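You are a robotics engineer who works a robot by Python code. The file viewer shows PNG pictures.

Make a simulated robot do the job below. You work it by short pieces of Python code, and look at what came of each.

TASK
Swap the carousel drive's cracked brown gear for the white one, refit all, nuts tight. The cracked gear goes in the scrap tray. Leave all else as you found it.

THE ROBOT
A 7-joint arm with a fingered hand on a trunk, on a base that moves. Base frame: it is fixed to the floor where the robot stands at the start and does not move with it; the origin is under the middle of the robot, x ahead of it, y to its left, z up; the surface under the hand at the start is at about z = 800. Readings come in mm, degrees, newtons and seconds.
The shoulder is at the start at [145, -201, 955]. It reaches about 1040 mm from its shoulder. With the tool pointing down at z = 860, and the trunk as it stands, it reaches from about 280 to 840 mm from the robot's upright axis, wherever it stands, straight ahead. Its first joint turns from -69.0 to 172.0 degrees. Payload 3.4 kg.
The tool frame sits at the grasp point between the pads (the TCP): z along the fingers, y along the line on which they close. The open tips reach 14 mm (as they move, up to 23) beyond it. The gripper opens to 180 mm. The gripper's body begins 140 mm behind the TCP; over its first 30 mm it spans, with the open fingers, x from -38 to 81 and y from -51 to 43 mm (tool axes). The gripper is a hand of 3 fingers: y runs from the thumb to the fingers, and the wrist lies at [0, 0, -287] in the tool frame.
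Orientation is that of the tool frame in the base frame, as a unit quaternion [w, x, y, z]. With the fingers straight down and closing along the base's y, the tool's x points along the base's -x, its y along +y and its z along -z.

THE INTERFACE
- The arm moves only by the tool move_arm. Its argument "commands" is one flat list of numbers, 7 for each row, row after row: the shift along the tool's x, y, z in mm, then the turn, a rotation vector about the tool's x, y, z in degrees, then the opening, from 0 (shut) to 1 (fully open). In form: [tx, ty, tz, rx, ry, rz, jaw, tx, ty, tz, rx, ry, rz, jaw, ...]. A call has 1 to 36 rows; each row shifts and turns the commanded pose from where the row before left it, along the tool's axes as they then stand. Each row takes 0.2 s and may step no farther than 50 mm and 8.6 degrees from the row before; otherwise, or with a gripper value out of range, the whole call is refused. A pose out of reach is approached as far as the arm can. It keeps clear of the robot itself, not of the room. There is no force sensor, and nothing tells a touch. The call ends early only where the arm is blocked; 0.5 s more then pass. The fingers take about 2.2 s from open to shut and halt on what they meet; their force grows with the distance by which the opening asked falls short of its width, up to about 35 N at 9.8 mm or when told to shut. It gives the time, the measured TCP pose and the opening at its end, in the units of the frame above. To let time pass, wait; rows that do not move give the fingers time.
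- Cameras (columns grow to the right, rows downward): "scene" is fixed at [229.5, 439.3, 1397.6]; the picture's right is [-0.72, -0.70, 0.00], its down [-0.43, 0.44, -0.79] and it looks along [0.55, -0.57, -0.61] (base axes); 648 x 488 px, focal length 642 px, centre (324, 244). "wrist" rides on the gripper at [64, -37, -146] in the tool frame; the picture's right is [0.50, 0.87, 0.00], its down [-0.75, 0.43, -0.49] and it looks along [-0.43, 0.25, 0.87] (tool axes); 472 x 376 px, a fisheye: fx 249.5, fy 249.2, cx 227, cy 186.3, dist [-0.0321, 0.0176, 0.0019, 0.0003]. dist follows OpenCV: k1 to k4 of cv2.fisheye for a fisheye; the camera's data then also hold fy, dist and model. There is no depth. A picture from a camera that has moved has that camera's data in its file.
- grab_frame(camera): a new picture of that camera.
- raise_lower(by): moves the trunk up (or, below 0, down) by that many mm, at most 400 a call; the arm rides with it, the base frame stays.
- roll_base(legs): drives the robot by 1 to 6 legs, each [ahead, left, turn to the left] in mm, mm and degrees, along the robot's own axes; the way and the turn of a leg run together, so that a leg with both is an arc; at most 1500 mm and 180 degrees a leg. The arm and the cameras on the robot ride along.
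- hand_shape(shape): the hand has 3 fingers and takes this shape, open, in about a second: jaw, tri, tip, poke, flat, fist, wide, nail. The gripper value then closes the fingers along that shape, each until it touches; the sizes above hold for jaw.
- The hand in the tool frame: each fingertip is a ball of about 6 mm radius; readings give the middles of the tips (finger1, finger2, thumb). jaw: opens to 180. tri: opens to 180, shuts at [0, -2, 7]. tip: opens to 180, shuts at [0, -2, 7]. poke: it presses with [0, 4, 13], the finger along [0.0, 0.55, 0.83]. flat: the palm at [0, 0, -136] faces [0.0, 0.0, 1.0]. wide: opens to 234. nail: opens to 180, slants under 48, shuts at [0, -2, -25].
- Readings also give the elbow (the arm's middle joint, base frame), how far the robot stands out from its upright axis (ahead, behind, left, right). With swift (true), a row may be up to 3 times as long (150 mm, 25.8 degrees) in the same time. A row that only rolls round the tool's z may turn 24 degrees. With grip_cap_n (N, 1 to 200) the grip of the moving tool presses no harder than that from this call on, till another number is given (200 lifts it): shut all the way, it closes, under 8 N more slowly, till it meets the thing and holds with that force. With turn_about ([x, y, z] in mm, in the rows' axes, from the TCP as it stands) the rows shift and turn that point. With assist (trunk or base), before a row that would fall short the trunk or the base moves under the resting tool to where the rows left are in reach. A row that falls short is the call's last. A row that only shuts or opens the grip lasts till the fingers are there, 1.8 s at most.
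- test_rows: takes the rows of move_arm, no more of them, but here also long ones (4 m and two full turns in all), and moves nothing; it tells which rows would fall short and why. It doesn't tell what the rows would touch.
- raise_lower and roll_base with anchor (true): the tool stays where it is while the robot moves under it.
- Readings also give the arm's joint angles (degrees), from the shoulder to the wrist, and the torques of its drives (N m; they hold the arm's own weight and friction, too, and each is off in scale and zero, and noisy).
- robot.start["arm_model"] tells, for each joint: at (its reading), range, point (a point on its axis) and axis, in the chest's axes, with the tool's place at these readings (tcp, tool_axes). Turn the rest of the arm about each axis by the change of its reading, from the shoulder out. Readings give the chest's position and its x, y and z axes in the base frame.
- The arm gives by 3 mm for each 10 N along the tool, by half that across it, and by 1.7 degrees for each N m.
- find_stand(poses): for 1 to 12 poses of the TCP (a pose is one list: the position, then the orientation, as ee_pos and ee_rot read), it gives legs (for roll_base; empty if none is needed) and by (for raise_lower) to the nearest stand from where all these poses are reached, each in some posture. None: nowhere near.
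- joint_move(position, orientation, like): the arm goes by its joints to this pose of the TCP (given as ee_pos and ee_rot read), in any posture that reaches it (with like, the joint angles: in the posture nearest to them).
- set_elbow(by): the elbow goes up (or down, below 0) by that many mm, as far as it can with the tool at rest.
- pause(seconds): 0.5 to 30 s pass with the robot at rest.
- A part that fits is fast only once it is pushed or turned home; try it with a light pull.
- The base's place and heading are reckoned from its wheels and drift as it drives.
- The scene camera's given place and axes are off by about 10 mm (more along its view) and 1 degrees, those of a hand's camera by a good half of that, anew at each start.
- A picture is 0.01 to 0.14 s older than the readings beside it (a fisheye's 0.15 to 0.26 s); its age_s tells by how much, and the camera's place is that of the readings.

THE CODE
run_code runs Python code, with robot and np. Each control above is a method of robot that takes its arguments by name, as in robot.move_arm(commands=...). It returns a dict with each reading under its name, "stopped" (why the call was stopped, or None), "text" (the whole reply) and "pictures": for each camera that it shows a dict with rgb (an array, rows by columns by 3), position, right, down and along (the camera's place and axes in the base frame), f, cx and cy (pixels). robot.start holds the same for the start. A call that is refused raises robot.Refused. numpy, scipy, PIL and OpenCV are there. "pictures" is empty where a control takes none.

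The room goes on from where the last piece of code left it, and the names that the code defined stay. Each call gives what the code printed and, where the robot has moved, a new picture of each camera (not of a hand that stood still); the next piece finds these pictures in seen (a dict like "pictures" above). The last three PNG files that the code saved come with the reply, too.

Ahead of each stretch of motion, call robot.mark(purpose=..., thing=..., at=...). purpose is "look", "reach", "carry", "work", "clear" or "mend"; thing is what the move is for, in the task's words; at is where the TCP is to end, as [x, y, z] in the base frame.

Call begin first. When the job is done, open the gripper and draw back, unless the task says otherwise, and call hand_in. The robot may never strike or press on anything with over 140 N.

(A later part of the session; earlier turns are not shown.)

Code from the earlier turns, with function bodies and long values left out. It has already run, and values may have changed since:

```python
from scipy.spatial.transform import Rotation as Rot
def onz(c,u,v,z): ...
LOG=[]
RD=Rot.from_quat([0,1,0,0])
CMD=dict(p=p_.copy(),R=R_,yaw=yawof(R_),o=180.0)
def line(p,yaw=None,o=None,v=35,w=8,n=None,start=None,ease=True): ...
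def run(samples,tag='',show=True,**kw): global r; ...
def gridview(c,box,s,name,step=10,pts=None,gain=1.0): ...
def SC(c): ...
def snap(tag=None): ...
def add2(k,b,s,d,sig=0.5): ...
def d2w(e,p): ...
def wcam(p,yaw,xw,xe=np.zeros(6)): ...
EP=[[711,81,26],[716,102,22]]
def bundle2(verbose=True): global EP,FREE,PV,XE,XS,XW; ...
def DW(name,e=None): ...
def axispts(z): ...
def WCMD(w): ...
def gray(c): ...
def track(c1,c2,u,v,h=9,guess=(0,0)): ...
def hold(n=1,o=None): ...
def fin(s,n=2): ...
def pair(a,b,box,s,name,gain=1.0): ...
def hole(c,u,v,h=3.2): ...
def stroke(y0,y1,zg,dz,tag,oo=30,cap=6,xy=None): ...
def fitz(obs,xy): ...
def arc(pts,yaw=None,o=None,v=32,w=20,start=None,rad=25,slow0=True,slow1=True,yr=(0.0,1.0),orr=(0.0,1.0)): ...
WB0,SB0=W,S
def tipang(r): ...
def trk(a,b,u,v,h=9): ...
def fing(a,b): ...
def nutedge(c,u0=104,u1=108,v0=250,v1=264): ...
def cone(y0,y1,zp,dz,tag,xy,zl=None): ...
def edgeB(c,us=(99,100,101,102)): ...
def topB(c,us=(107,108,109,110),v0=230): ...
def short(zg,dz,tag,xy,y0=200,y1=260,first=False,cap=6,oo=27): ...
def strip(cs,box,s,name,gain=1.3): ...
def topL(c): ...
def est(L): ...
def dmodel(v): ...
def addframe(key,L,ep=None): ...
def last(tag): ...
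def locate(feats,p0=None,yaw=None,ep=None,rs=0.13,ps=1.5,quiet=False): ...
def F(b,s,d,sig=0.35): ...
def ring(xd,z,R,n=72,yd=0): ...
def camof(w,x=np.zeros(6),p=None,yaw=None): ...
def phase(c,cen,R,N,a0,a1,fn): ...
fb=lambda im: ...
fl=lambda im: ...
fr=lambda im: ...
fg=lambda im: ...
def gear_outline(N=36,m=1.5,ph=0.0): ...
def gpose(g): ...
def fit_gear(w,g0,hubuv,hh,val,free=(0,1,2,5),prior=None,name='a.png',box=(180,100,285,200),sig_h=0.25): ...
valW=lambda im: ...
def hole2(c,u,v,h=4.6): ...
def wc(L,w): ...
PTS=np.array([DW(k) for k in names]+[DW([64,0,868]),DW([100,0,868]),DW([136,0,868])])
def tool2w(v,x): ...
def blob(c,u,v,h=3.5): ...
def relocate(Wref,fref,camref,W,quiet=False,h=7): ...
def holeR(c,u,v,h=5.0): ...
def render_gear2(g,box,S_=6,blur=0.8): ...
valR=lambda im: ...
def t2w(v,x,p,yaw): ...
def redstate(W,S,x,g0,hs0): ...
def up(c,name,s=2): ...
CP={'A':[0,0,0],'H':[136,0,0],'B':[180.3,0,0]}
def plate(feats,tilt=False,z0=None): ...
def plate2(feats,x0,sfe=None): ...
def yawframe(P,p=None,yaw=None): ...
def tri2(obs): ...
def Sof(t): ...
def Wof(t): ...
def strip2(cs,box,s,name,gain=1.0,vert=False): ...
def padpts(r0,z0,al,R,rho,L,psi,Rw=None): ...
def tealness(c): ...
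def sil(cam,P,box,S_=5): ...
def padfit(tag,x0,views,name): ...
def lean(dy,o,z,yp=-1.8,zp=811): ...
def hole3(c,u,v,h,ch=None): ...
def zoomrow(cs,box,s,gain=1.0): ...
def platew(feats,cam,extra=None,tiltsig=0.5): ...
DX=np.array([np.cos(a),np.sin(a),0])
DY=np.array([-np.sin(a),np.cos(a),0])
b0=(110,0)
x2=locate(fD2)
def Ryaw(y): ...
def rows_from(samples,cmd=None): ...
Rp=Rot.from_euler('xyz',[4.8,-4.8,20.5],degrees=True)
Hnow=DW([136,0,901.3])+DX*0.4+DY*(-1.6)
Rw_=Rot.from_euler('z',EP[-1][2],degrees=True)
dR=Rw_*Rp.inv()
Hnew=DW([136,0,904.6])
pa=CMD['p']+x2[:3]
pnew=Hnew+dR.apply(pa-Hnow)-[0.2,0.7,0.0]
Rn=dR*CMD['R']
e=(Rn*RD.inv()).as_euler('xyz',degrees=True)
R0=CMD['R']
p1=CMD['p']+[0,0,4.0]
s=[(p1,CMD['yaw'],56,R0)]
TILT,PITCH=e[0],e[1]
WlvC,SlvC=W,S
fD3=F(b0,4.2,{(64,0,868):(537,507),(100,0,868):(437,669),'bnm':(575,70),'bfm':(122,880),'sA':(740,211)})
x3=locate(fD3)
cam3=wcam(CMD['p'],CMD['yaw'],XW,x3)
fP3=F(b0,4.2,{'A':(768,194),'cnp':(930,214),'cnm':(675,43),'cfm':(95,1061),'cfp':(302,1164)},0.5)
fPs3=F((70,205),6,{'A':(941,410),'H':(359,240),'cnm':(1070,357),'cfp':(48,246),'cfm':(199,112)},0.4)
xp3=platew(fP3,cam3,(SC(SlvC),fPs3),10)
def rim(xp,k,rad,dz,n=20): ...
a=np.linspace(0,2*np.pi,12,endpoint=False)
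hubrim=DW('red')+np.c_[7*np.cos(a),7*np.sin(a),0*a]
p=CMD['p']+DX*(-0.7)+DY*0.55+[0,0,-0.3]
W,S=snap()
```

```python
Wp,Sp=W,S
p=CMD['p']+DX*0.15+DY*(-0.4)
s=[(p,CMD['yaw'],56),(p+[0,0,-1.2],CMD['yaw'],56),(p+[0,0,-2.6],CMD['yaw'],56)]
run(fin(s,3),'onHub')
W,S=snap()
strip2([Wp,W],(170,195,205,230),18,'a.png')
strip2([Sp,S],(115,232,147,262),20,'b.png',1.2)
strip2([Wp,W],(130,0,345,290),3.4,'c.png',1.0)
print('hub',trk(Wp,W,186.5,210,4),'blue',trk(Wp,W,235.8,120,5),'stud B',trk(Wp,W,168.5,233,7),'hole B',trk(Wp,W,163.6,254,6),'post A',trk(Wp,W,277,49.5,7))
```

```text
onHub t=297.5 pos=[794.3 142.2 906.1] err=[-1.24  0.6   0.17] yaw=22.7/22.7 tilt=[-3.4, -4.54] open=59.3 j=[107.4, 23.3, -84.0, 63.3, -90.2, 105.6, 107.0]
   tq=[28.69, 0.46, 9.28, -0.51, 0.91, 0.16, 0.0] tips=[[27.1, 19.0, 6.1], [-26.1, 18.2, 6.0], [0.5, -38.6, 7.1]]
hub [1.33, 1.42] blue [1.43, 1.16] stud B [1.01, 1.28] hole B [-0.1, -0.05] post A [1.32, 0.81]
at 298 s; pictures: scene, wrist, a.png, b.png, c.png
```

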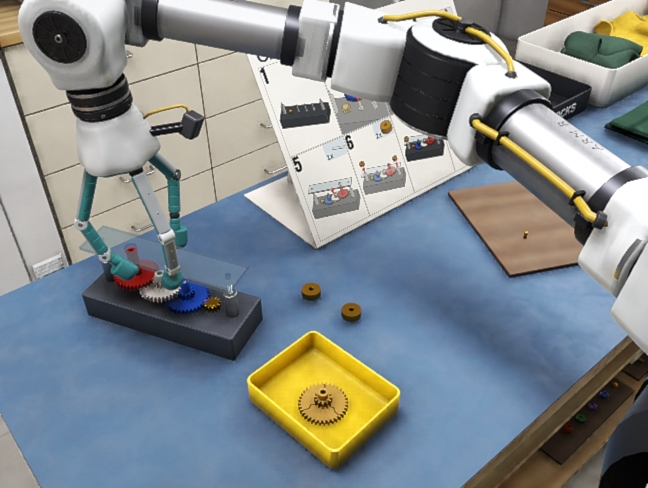

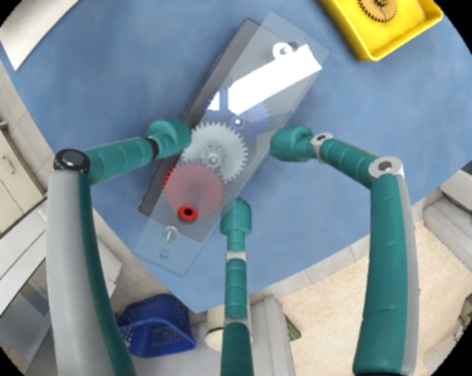

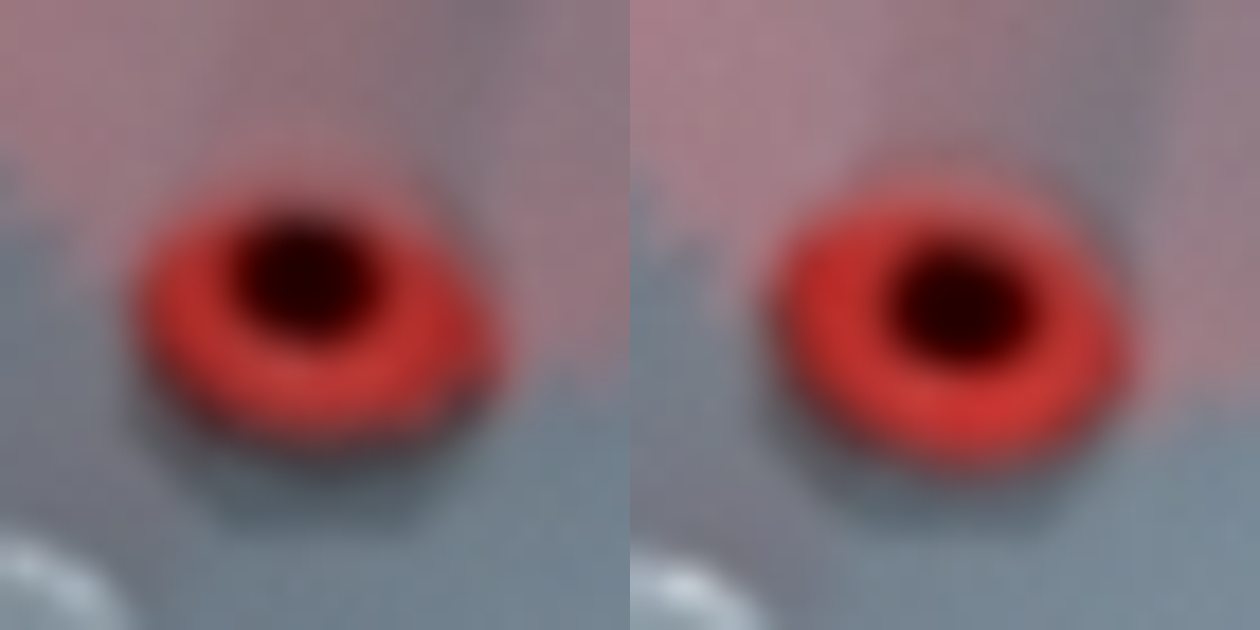

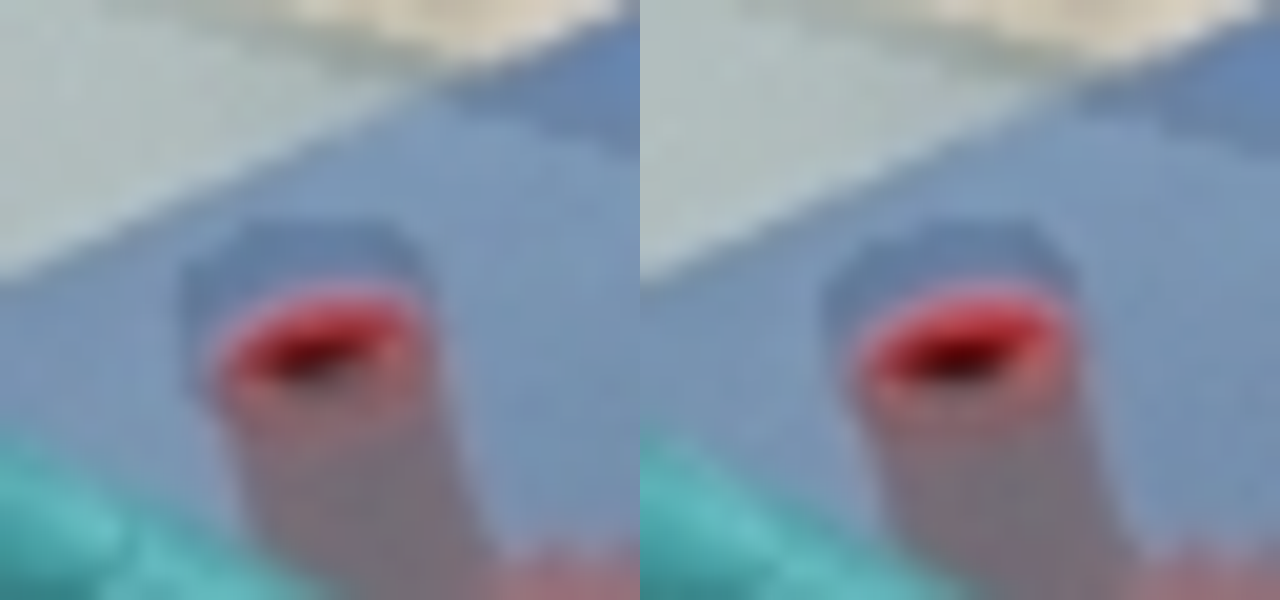

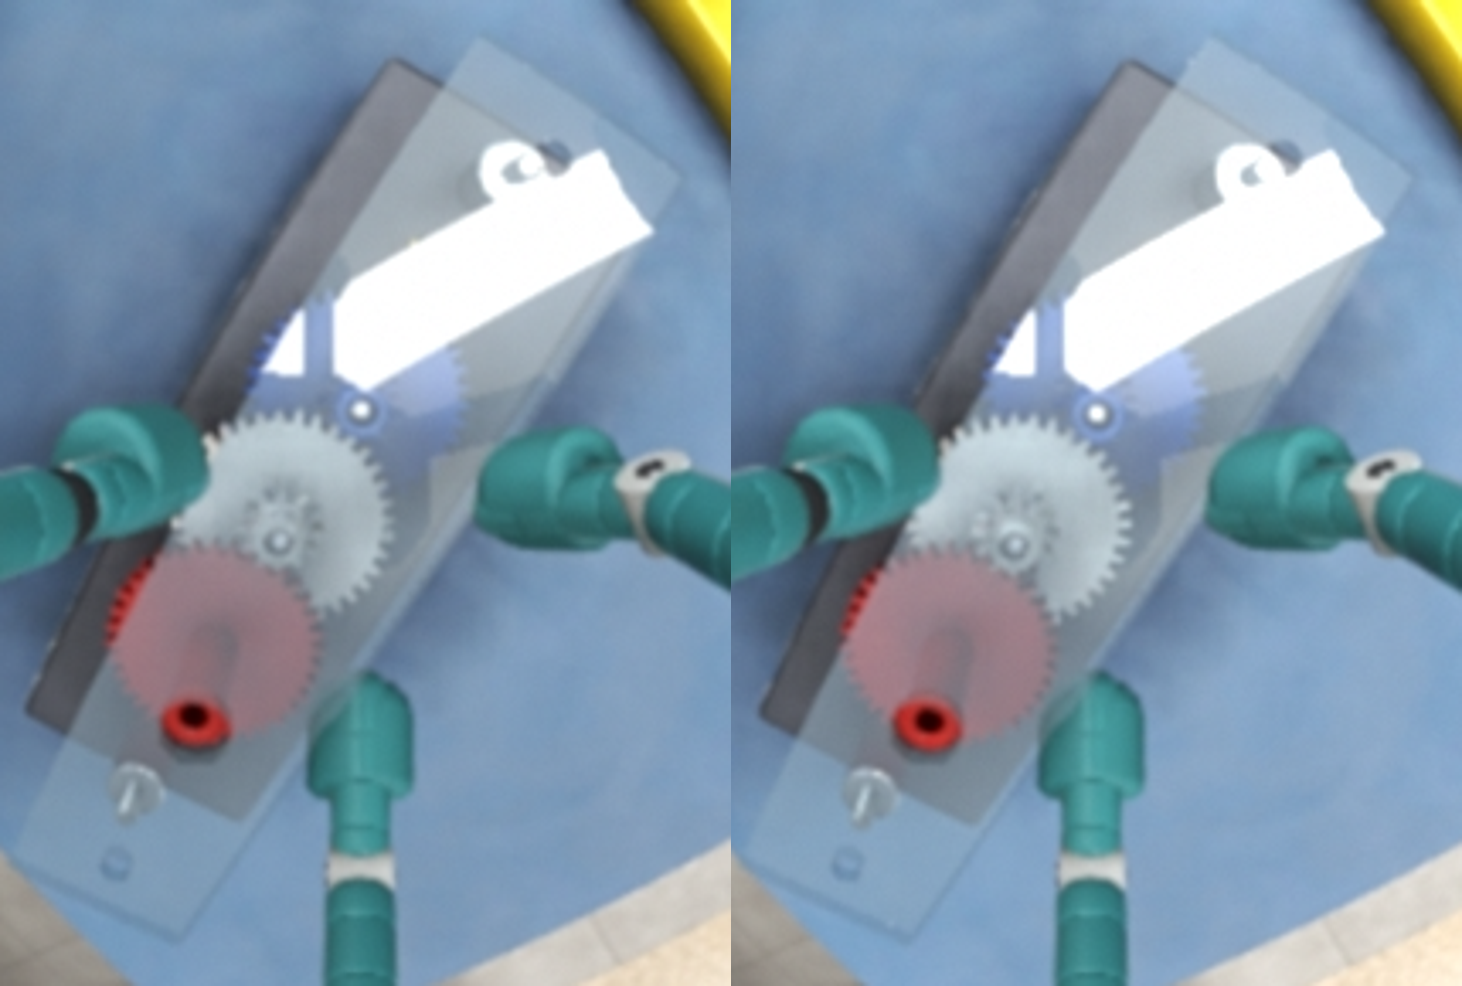

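```python
Wp,Sp=W,S
run(fin(line(CMD['p']+[0,0,-8.0],n=4,ease=False),3),'overStuds2')
W,S=snap(); WoS2,SoS2=W,S
strip2([Wp,W],(130,0,345,290),3.4,'c.png',1.0)
gridview(WCMD(W),(155,200,205,265),14,'a.png')
gridview(WCMD(W),(268,30,308,66),20,'b.png',gain=0.9)
```

```text
overStuds2 t=299.0 pos=[793.6 142.3 898.5] err=[-1.95  0.68  0.61] yaw=22.9/22.7 tilt=[-3.4, -4.54] open=59.6 j=[106.7, 23.5, -84.2, 63.9, -90.4, 104.9, 107.2]
   tq=[28.34, -0.49, 9.35, -0.68, 0.89, 0.12, -0.02] tips=[[27.1, 19.0, 6.1], [-24.7, 18.6, 6.7], [0.5, -38.6, 7.1]]
at 299 s; pictures: scene, wrist, c.png, a.png, b.png
```

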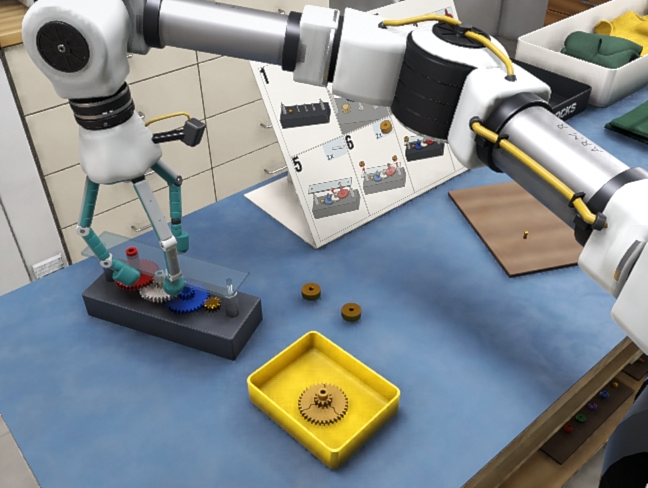

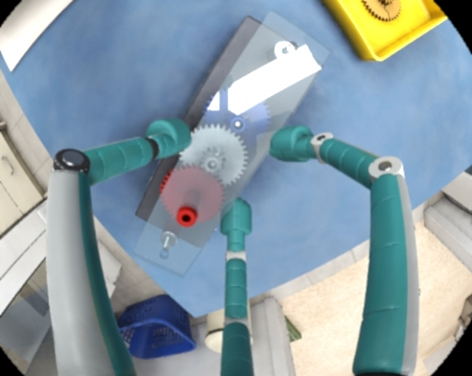

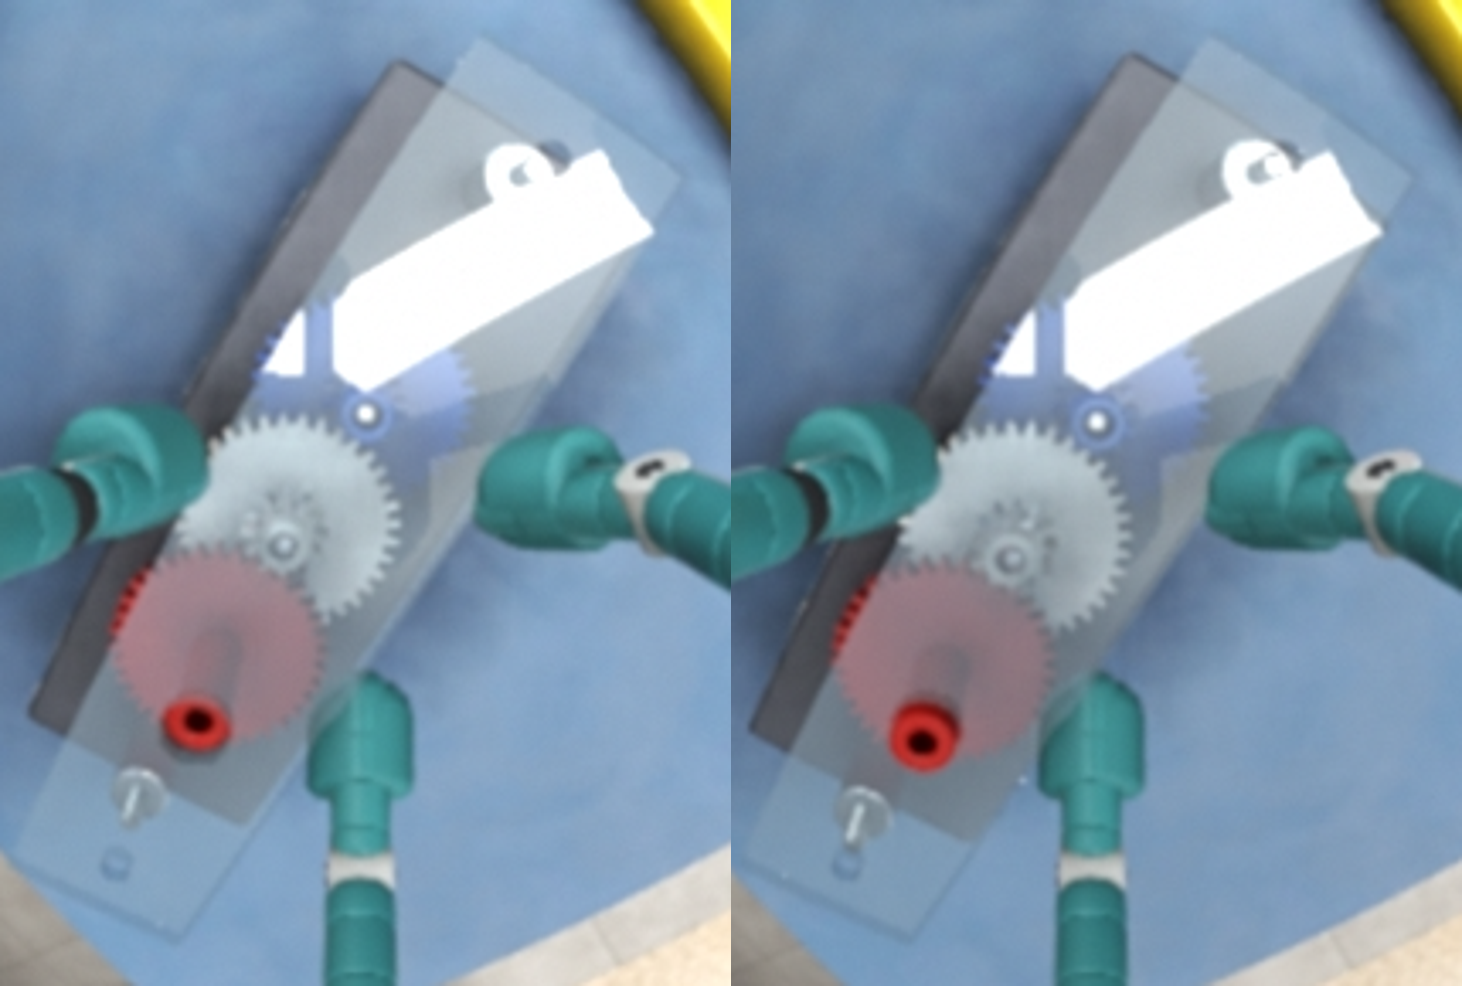

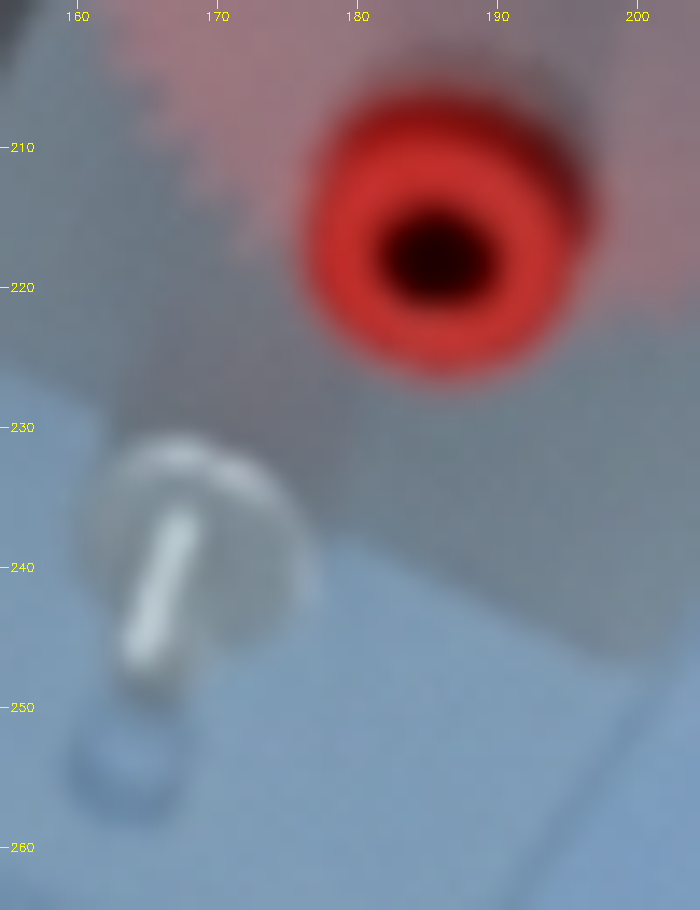

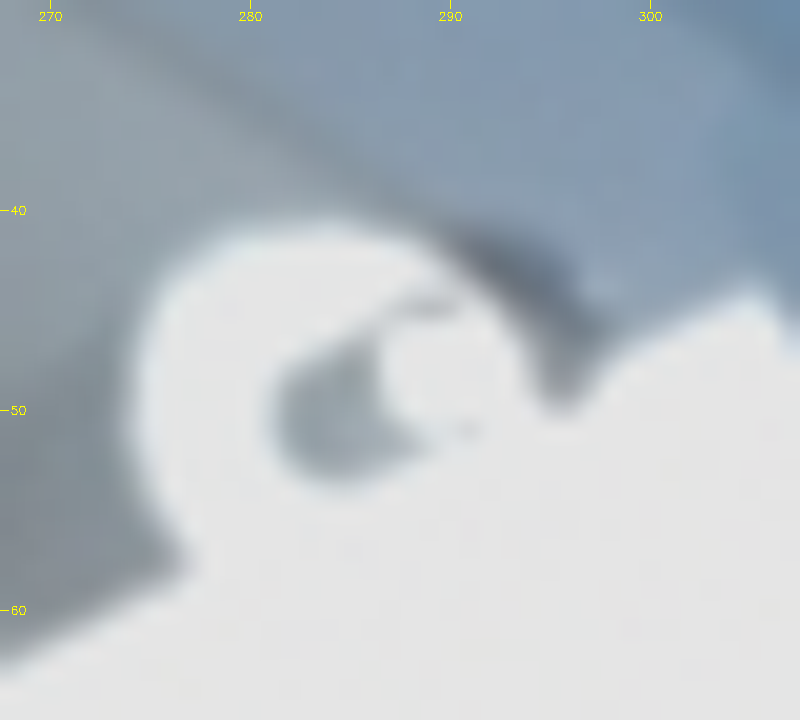

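```python
Wp,Sp=W,S
y_=CMD['yaw']-0.3; p=CMD['p'].copy()
s=[(p+[0,0,-0.7],y_,56)]; s+=line(p+[0,0,-7.0],y_,56,n=4,ease=False,start=s[-1])
run(fin(s,3),'onStuds')
W,S=snap()
strip2([Wp,W],(130,0,345,290),3.4,'c.png',1.0)
gridview(SC(S),(70,205,270,335),6,'b.png',gain=1.1)
print('hole B',trk(Wp,W,163.6,254,6))
```

```text
onStuds t=300.7 pos=[793.9 142.7 891.6] err=[-1.67  1.11  0.74] yaw=22.3/22.4 tilt=[-3.53, -4.55] open=59.7 j=[106.1, 23.7, -84.3, 64.2, -90.6, 104.4, 107.8]
   tq=[28.62, 0.3, 9.43, -0.27, 1.03, 0.11, -0.01] tips=[[25.0, 18.5, 5.8], [-26.0, 18.4, 5.9], [0.5, -38.6, 7.1]]
hole B [2.91, 0.21]
at 301 s; pictures: scene, wrist, c.png, b.png
```

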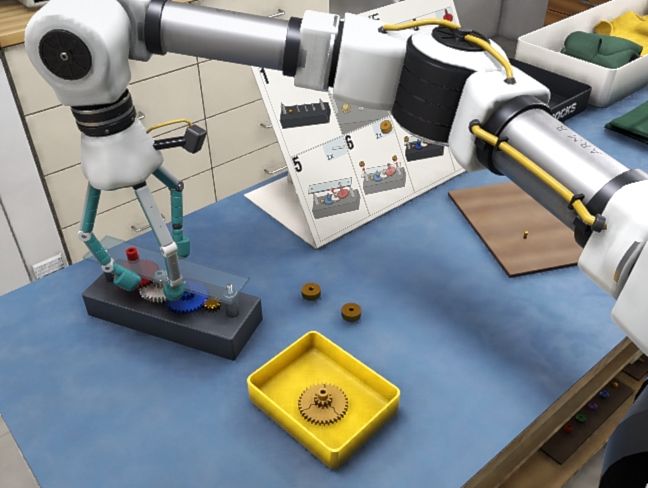

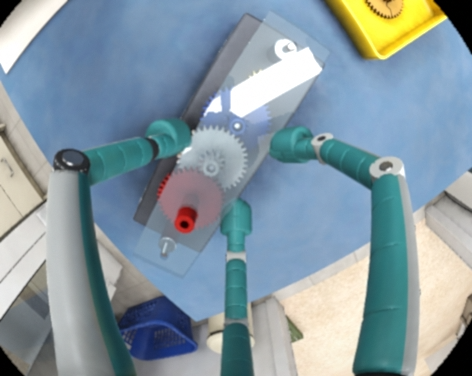

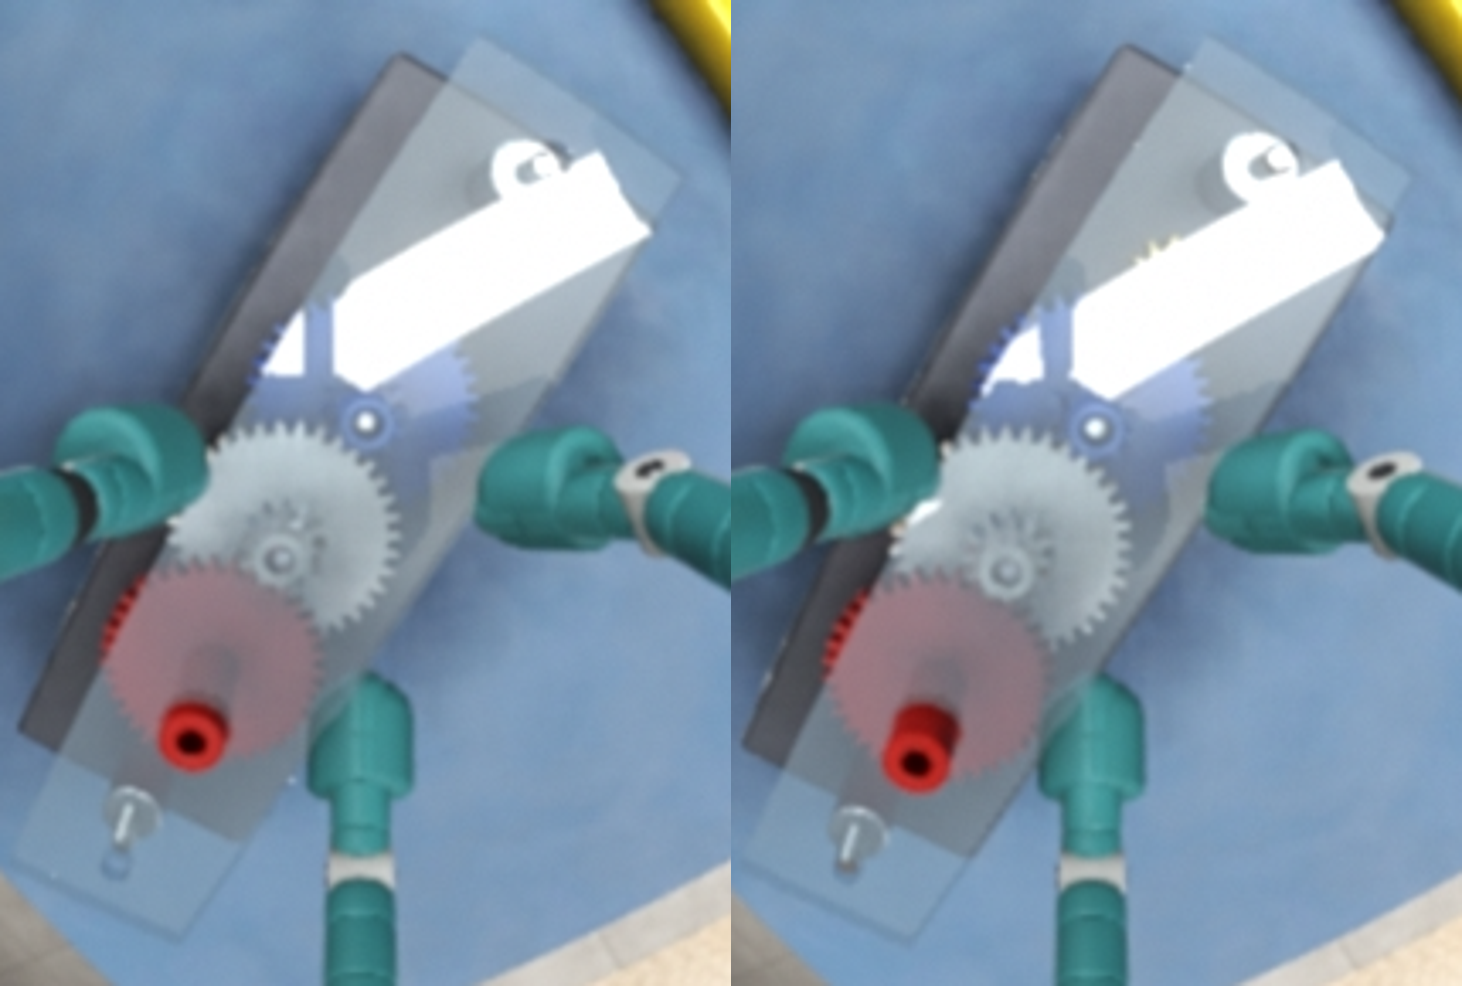

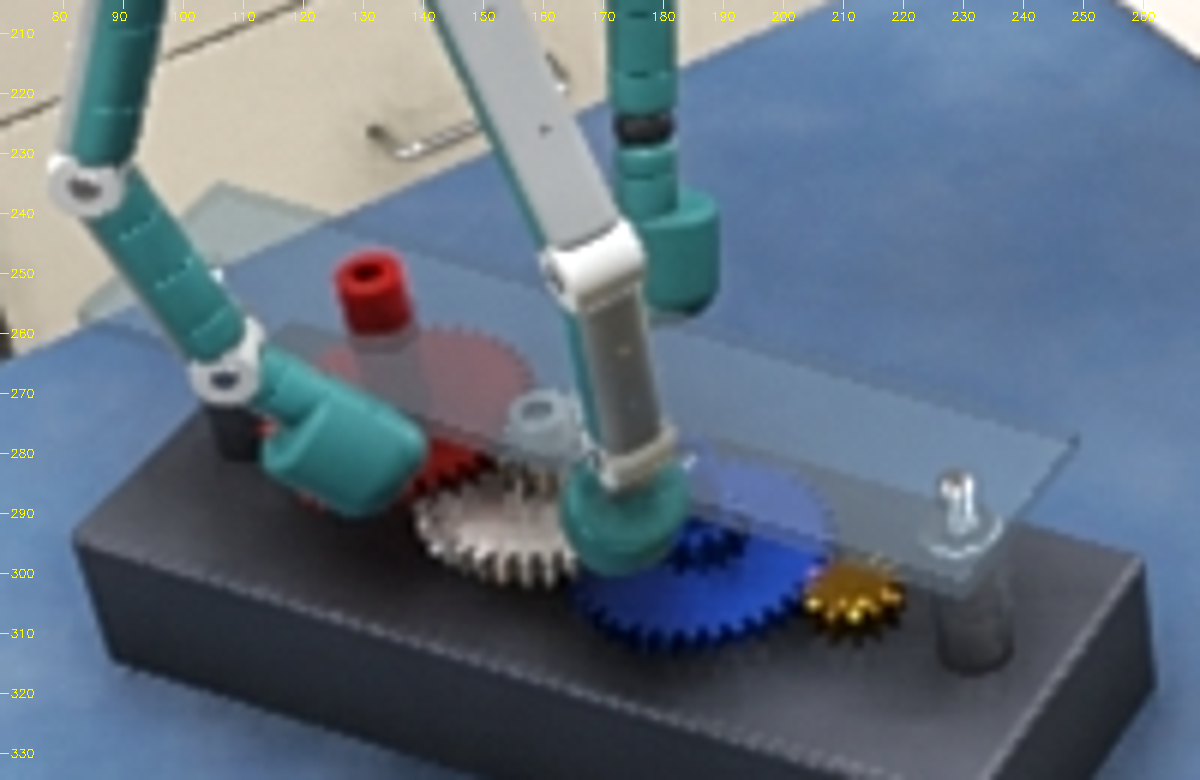

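```python
p=CMD['p']+[0,0,-8.3]; y_=CMD['yaw']
run(fin(line(p,y_,56,n=4,ease=False),1),'seatC')
robot.mark(purpose='clear',thing='cover',at=p.tolist())
run(fin([(p,y_,84)],2),'relC2')
W,S=snap(); WsC2,SsC2=W,S
gridview(WCMD(W),(110,0,360,290),4.0,'a.png',pts=np.array([DW(k) for k in ('cnp','cnm','cfp','cfm')]))
strip2([Sof('aboveC'),S],(70,215,270,335),6,'b.png',1.1,vert=True)
print('drive',trk(SB0,S,233,345))
```

```text
seatC t=302.1 pos=[793.9 141.8 881.8] err=[-1.66  0.22 -0.72] yaw=22.3/22.4 tilt=[-3.53, -4.55] open=59.8 j=[105.5, 23.8, -84.5, 64.4, -90.9, 103.8, 107.9]
   tq=[28.38, -0.5, 9.18, -0.6, 0.86, 0.03, -0.04] tips=[[25.0, 18.5, 5.8], [-26.0, 18.4, 5.9], [0.5, -38.6, 7.1]]
relC2 t=303.9 pos=[794.1 141.8 882. ] err=[-1.46  0.22 -0.52] yaw=22.3/22.4 tilt=[-3.53, -4.55] open=83.6 j=[105.5, 23.8, -84.5, 64.4, -90.9, 103.8, 107.9]
   tq=[28.41, 0.29, 9.04, -0.43, 0.88, 0.15, 0.0] tips=[[42.2, 24.2, 6.7], [-42.0, 23.5, 6.8], [-0.1, -47.9, 7.1]]
drive [0.02, -0.09]
at 304 s; pictures: scene, wrist, a.png, b.png
```

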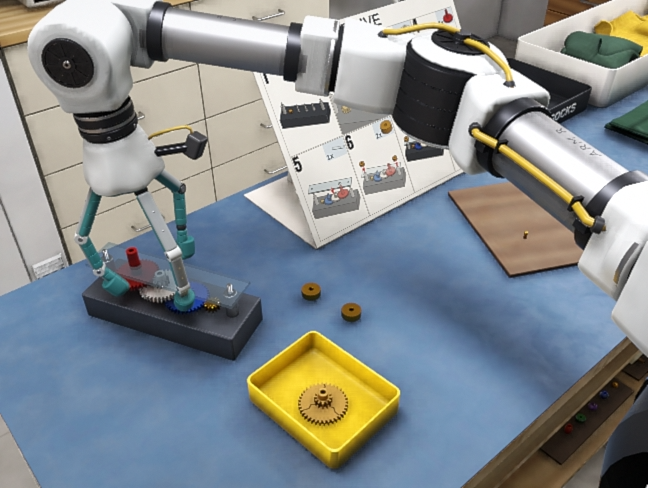

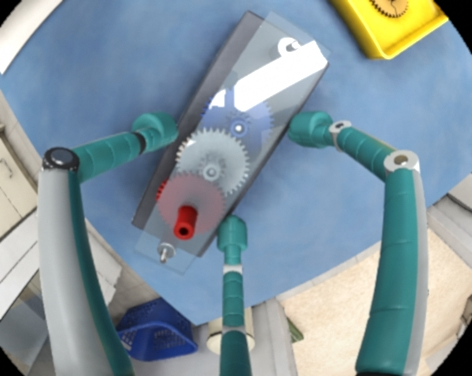

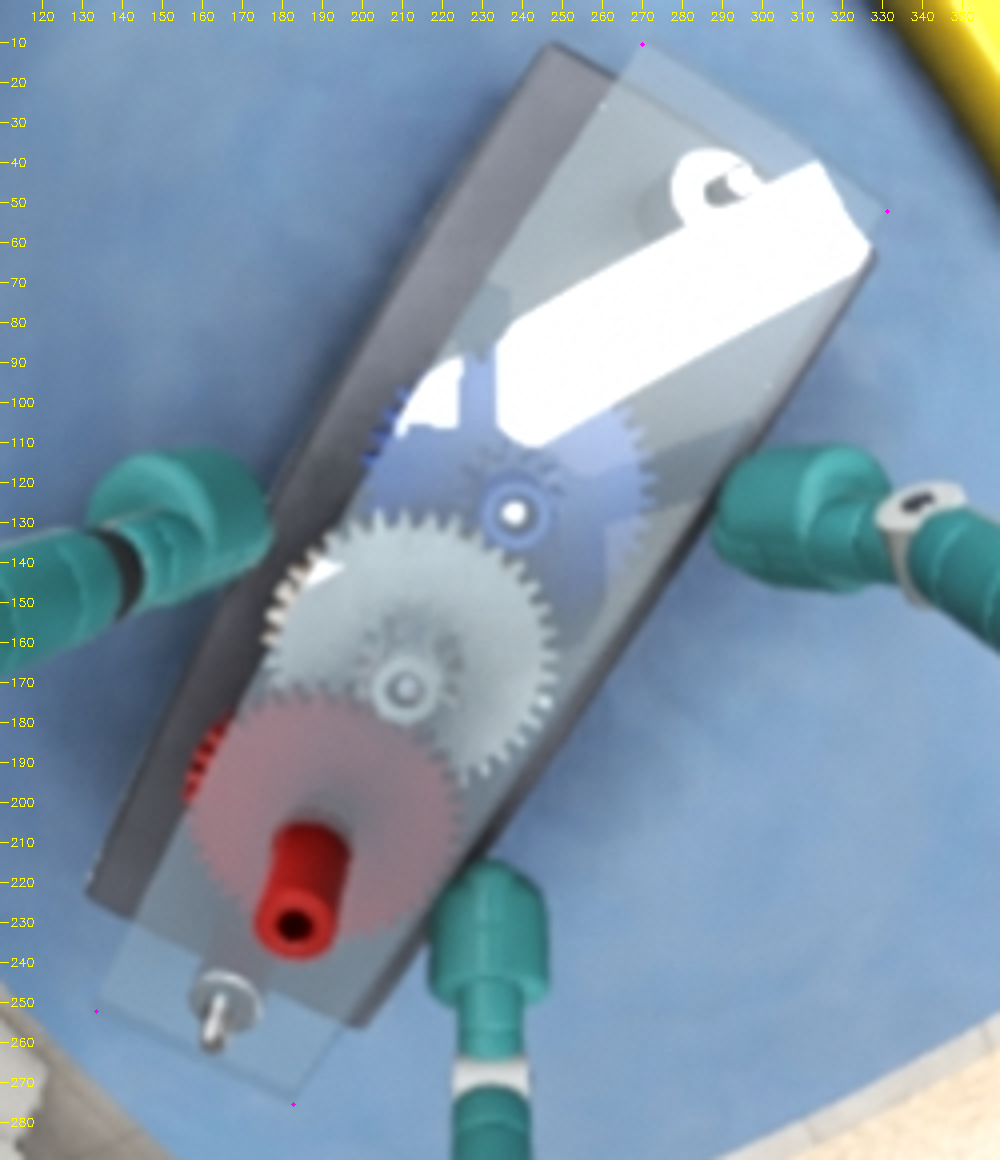

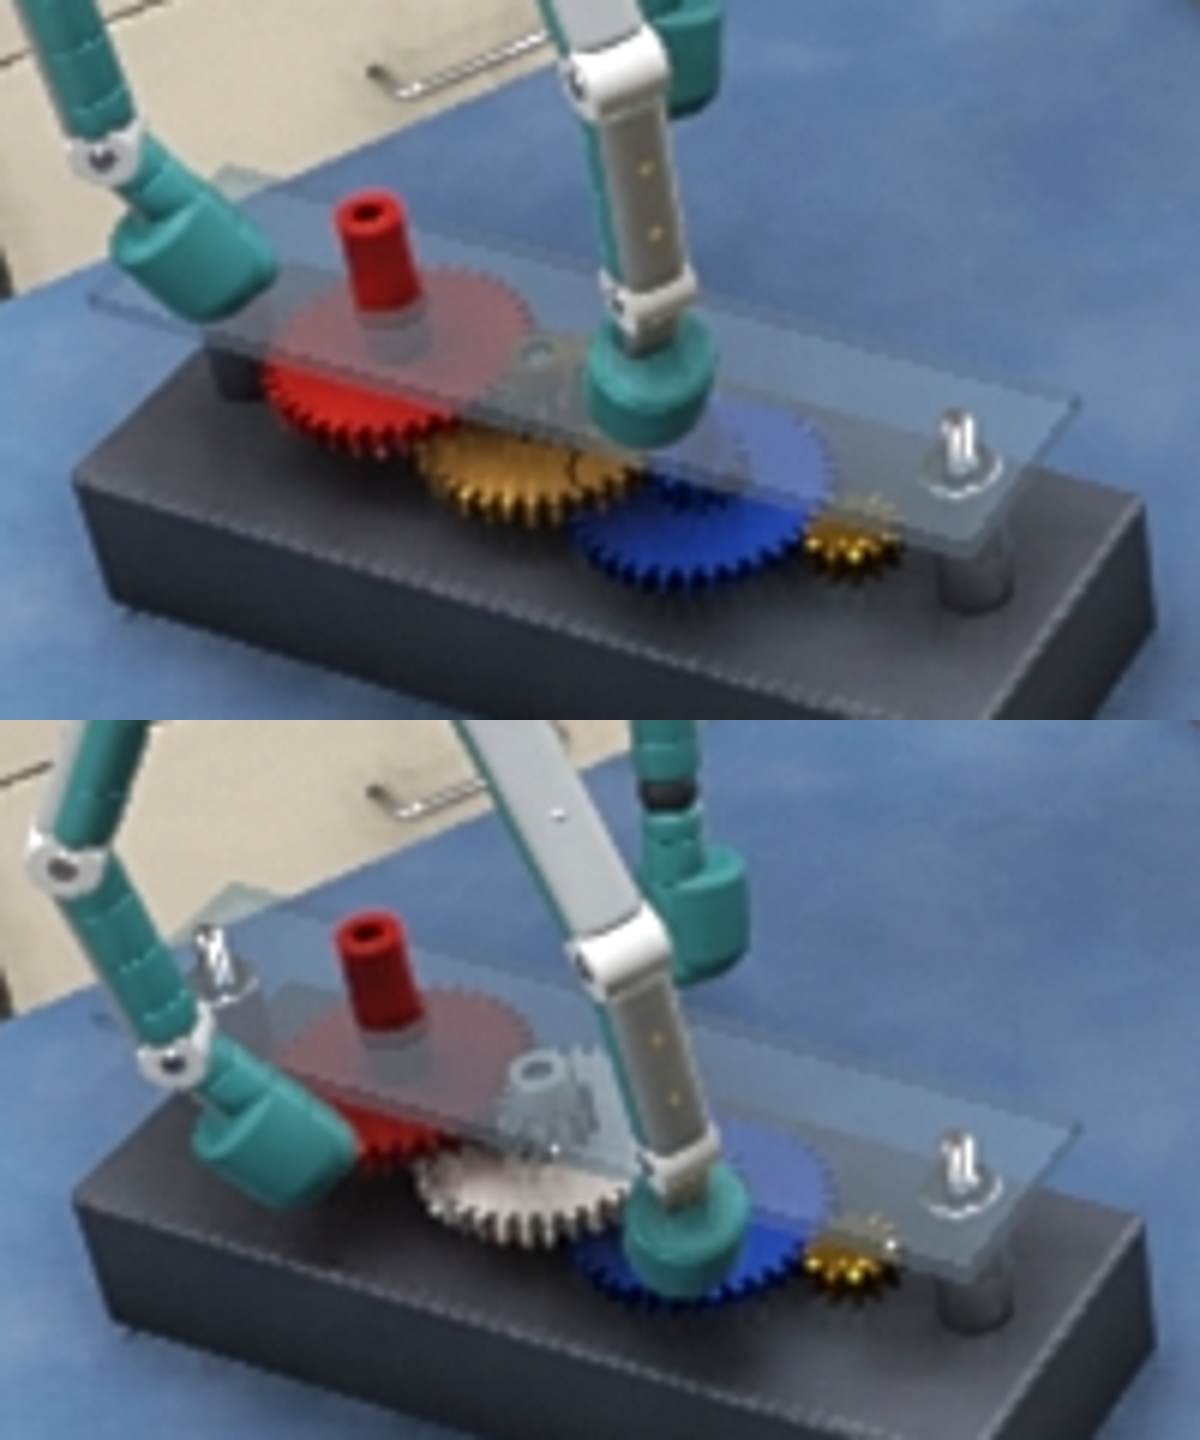

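```python
for L in LOG:
    if 'cmd' in L and L['r']['t']<172: print(L['tag'],L['r']['t'],L['cmd']['p'].round(1),round(L['cmd']['yaw'],1),L['cmd']['o'],'| op',L['r']['opening'],est(L).mean(0).round(1).tolist(),'j7',L['r']['joint angles'][6],'tq',L['r']['joint torques'][0],L['r']['joint torques'][6])
up(Wof('relA'),'a.png',2); up(Wof('relB'),'b.png',2)
strip2([Sof('A5'),Sof('Bs5')],(85,215,270,320),6,'c.png',1.1,vert=True)
```

```text
aboveA 7.9 [709.  82. 945.] -30.0 50.0 | op 52.3 [709.3, 82.1, 943.9] j7 163.5 tq 23.18 0.04
atA 9.3 [711.   81.7 899. ] -30.0 38.0 | op 38.9 [702.9, 82.9, 895.3] j7 164.7 tq 22.59 0.05
gripA 11.0 [710.   78.7 898. ] -30 0 | op 21.2 [701.6, 80.3, 894.0] j7 164.6 tq 23.82 0.02
gripA2 13.5 [712.3  79.  894.5] -30 0 | op 21.2 [703.4, 80.1, 890.0] j7 164.4 tq 23.6 0.04
turnA 14.9 [712.3  79.  894.5] 10 0 | op 22.2 [704.9, 73.7, 888.8] j7 124.9 tq 23.25 -0.05
turnA 18.2 [712.3  79.  896.5] 296.0 0.0 | op 0.0 [705.0, 83.0, 892.4] j7 -158.6 tq 23.62 0.03
mendA 23.1 [716.6  99.7 896.3] -28.0 36.0 | op 34.1 [708.2, 101.1, 893.8] j7 162.8 tq 23.06 0.0
pause 24.1 [716.6  99.7 896.3] -28.0 36.0 | op 34.1 [708.1, 101.1, 893.7] j7 162.8 tq 23.58 0.0
gripA 25.4 [716.6  99.2 895.8] -28 0 | op 19.3 [707.6, 100.2, 893.3] j7 162.8 tq 23.76 0.03
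turnA 27.2 [716.6  99.2 896.5] 72.0 0.0 | op 21.5 [718.0, 91.7, 891.6] j7 64.3 tq 24.21 -0.04
turnA 30.2 [716.6  99.2 896.5] 298.0 0.0 | op 21.6 [709.0, 104.8, 892.6] j7 -159.2 tq 24.98 -0.07
A2 38.3 [716.6  99.2 897.2] 300.0 0.0 | op 22.6 [709.6, 104.7, 894.1] j7 -161.1 tq 24.05 -0.06
A3 46.6 [716.6  99.2 898. ] 300.0 0.0 | op 22.0 [709.4, 103.5, 894.5] j7 -161.3 tq 24.3 -0.07
A4 54.9 [716.6  99.2 899.5] 300.0 0.0 | op 18.9 [709.9, 102.8, 894.3] j7 -161.2 tq 25.58 -0.06
A5 63.4 [716.6  99.2 900.3] 300.0 0.0 | op 20.2 [709.7, 104.1, 897.4] j7 -161.2 tq 23.35 -0.05
parkA 68.0 [700.  -20.  824.3] 150.0 0.0 | op 20.5 [705.3, -18.8, 821.3] j7 -21.9 tq 20.97 0.02
setA 68.8 [700.  -20.  818.6] 150.0 0.0 | op 19.9 [705.9, -18.1, 815.9] j7 -21.9 tq 20.97 0.0
relA 70.3 [700.  -20.  817.8] 150 32 | op 31.7 [705.9, -18.4, 813.4] j7 -22.0 tq 21.33 0.0
aboveB 76.0 [885.1 166.9 912. ] -38.0 33.0 | op 31.9 [877.3, 169.1, 910.2] j7 152.5 tq 30.88 0.03
gripB 78.5 [882.8 167.  894. ] -38 0 | op 22.3 [874.5, 167.3, 890.6] j7 153.4 tq 31.38 0.01
B0 80.1 [883.3 167.4 894.2] 22.0 0.0 | op 22.0 [877.7, 161.5, 890.4] j7 93.6 tq 32.74 -0.06
Bcone0 83.7 [883.5 167.4 909. ] -48.0 7.0 | op 6.5 [877.3, 170.7, 905.6] j7 162.4 tq 29.97 -0.04
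Bcone1 84.5 [883.  167.2 905. ] -48.0 7.0 | op 7.4 [876.5, 171.8, 904.6] j7 162.7 tq 27.56 0.01
B1 88.7 [883.  167.  905.1] 280.0 7.0 | op 7.3 [877.4, 173.8, 904.8] j7 -164.3 tq 27.17 -0.06
B2 95.9 [883.  167.  905.8] 280.0 7.0 | op 8.1 [877.7, 174.6, 903.9] j7 -164.2 tq 28.02 0.03
B3 102.9 [883.  167.  906.7] 280.0 7.0 | op 8.6 [878.4, 174.1, 904.8] j7 -164.0 tq 30.15 -0.03
Blook 106.8 [883.3 167.2 914. ] -38 32 | op 32.9 [875.5, 170.0, 912.1] j7 152.3 tq 30.38 -0.05
B4 112.5 [883.2 166.4 902.7] 280.0 7.0 | op 8.7 [877.5, 173.5, 904.7] j7 -164.2 tq 24.61 -0.06
gripB2 116.4 [883.3 166.8 894. ] 200 0 | op 20.6 [886.8, 174.9, 891.5] j7 -83.7 tq 31.32 0.02
B5 119.2 [883.1 165.8 914. ] 259.0 27.0 | op 26.5 [881.9, 165.9, 914.5] j7 -143.3 tq 31.08 -0.03
B6 126.2 [883.1 165.8 903.6] 280.0 7.0 | op 7.6 [877.1, 173.4, 906.1] j7 -164.3 tq 24.85 -0.04
B7 133.4 [883.1 165.8 904.5] 280.0 7.0 | op 7.3 [877.2, 172.9, 906.2] j7 -163.7 tq 25.73 -0.06
B8 140.1 [883.1 165.8 905.2] 200.0 7.0 | op 9.1 [882.7, 166.4, 910.0] j7 -83.9 tq 26.86 -0.02
gripB3 143.3 [883.1 165.8 896.6] 200 0 | op 20.5 [886.9, 173.8, 894.7] j7 -83.6 tq 30.97 -0.02
Bs1 145.0 [883.5 165.6 896.8] 260.0 0.0 | op 21.7 [879.9, 175.1, 894.5] j7 -143.9 tq 32.29 -0.06
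Bs2 148.5 [883.5 165.6 898.2] 260.0 0.0 | op 21.0 [880.5, 174.7, 895.1] j7 -144.0 tq 33.63 -0.05
Bs3 152.2 [883.5 165.6 898.4] 260.0 0.0 | op 22.0 [881.3, 174.0, 895.9] j7 -143.7 tq 33.13 -0.06
Bs4 155.4 [883.5 165.6 898.5] 260.0 0.0 | op 21.6 [881.4, 174.2, 895.3] j7 -143.7 tq 34.45 -0.06
Bs5 159.1 [883.3 165.3 898.2] 260.0 0.0 | op 21.2 [881.4, 173.8, 897.5] j7 -144.2 tq 30.01 -0.04
parkB 164.2 [632.  -28.  818.5] 150.0 0.0 | op 21.4 [637.9, -25.9, 817.8] j7 -16.7 tq 17.84 0.01
setB 165.1 [632. -28. 812.] 150.0 0.0 | op 21.4 [639.8, -26.8, 812.3] j7 -16.8 tq 17.92 -0.04
relB 166.9 [632.6 -27.2 813.5] 150.0 32 | op 31.8 [639.9, -27.0, 811.8] j7 -16.9 tq 17.42 -0.05
aboveC 171.2 [796.1 144.5 922. ] 21.8 90.0 | op 89.6 [790.0, 140.1, 918.1] j7 107.4 tq 27.52 0.03
at 304 s; pictures: a.png, b.png, c.png
```

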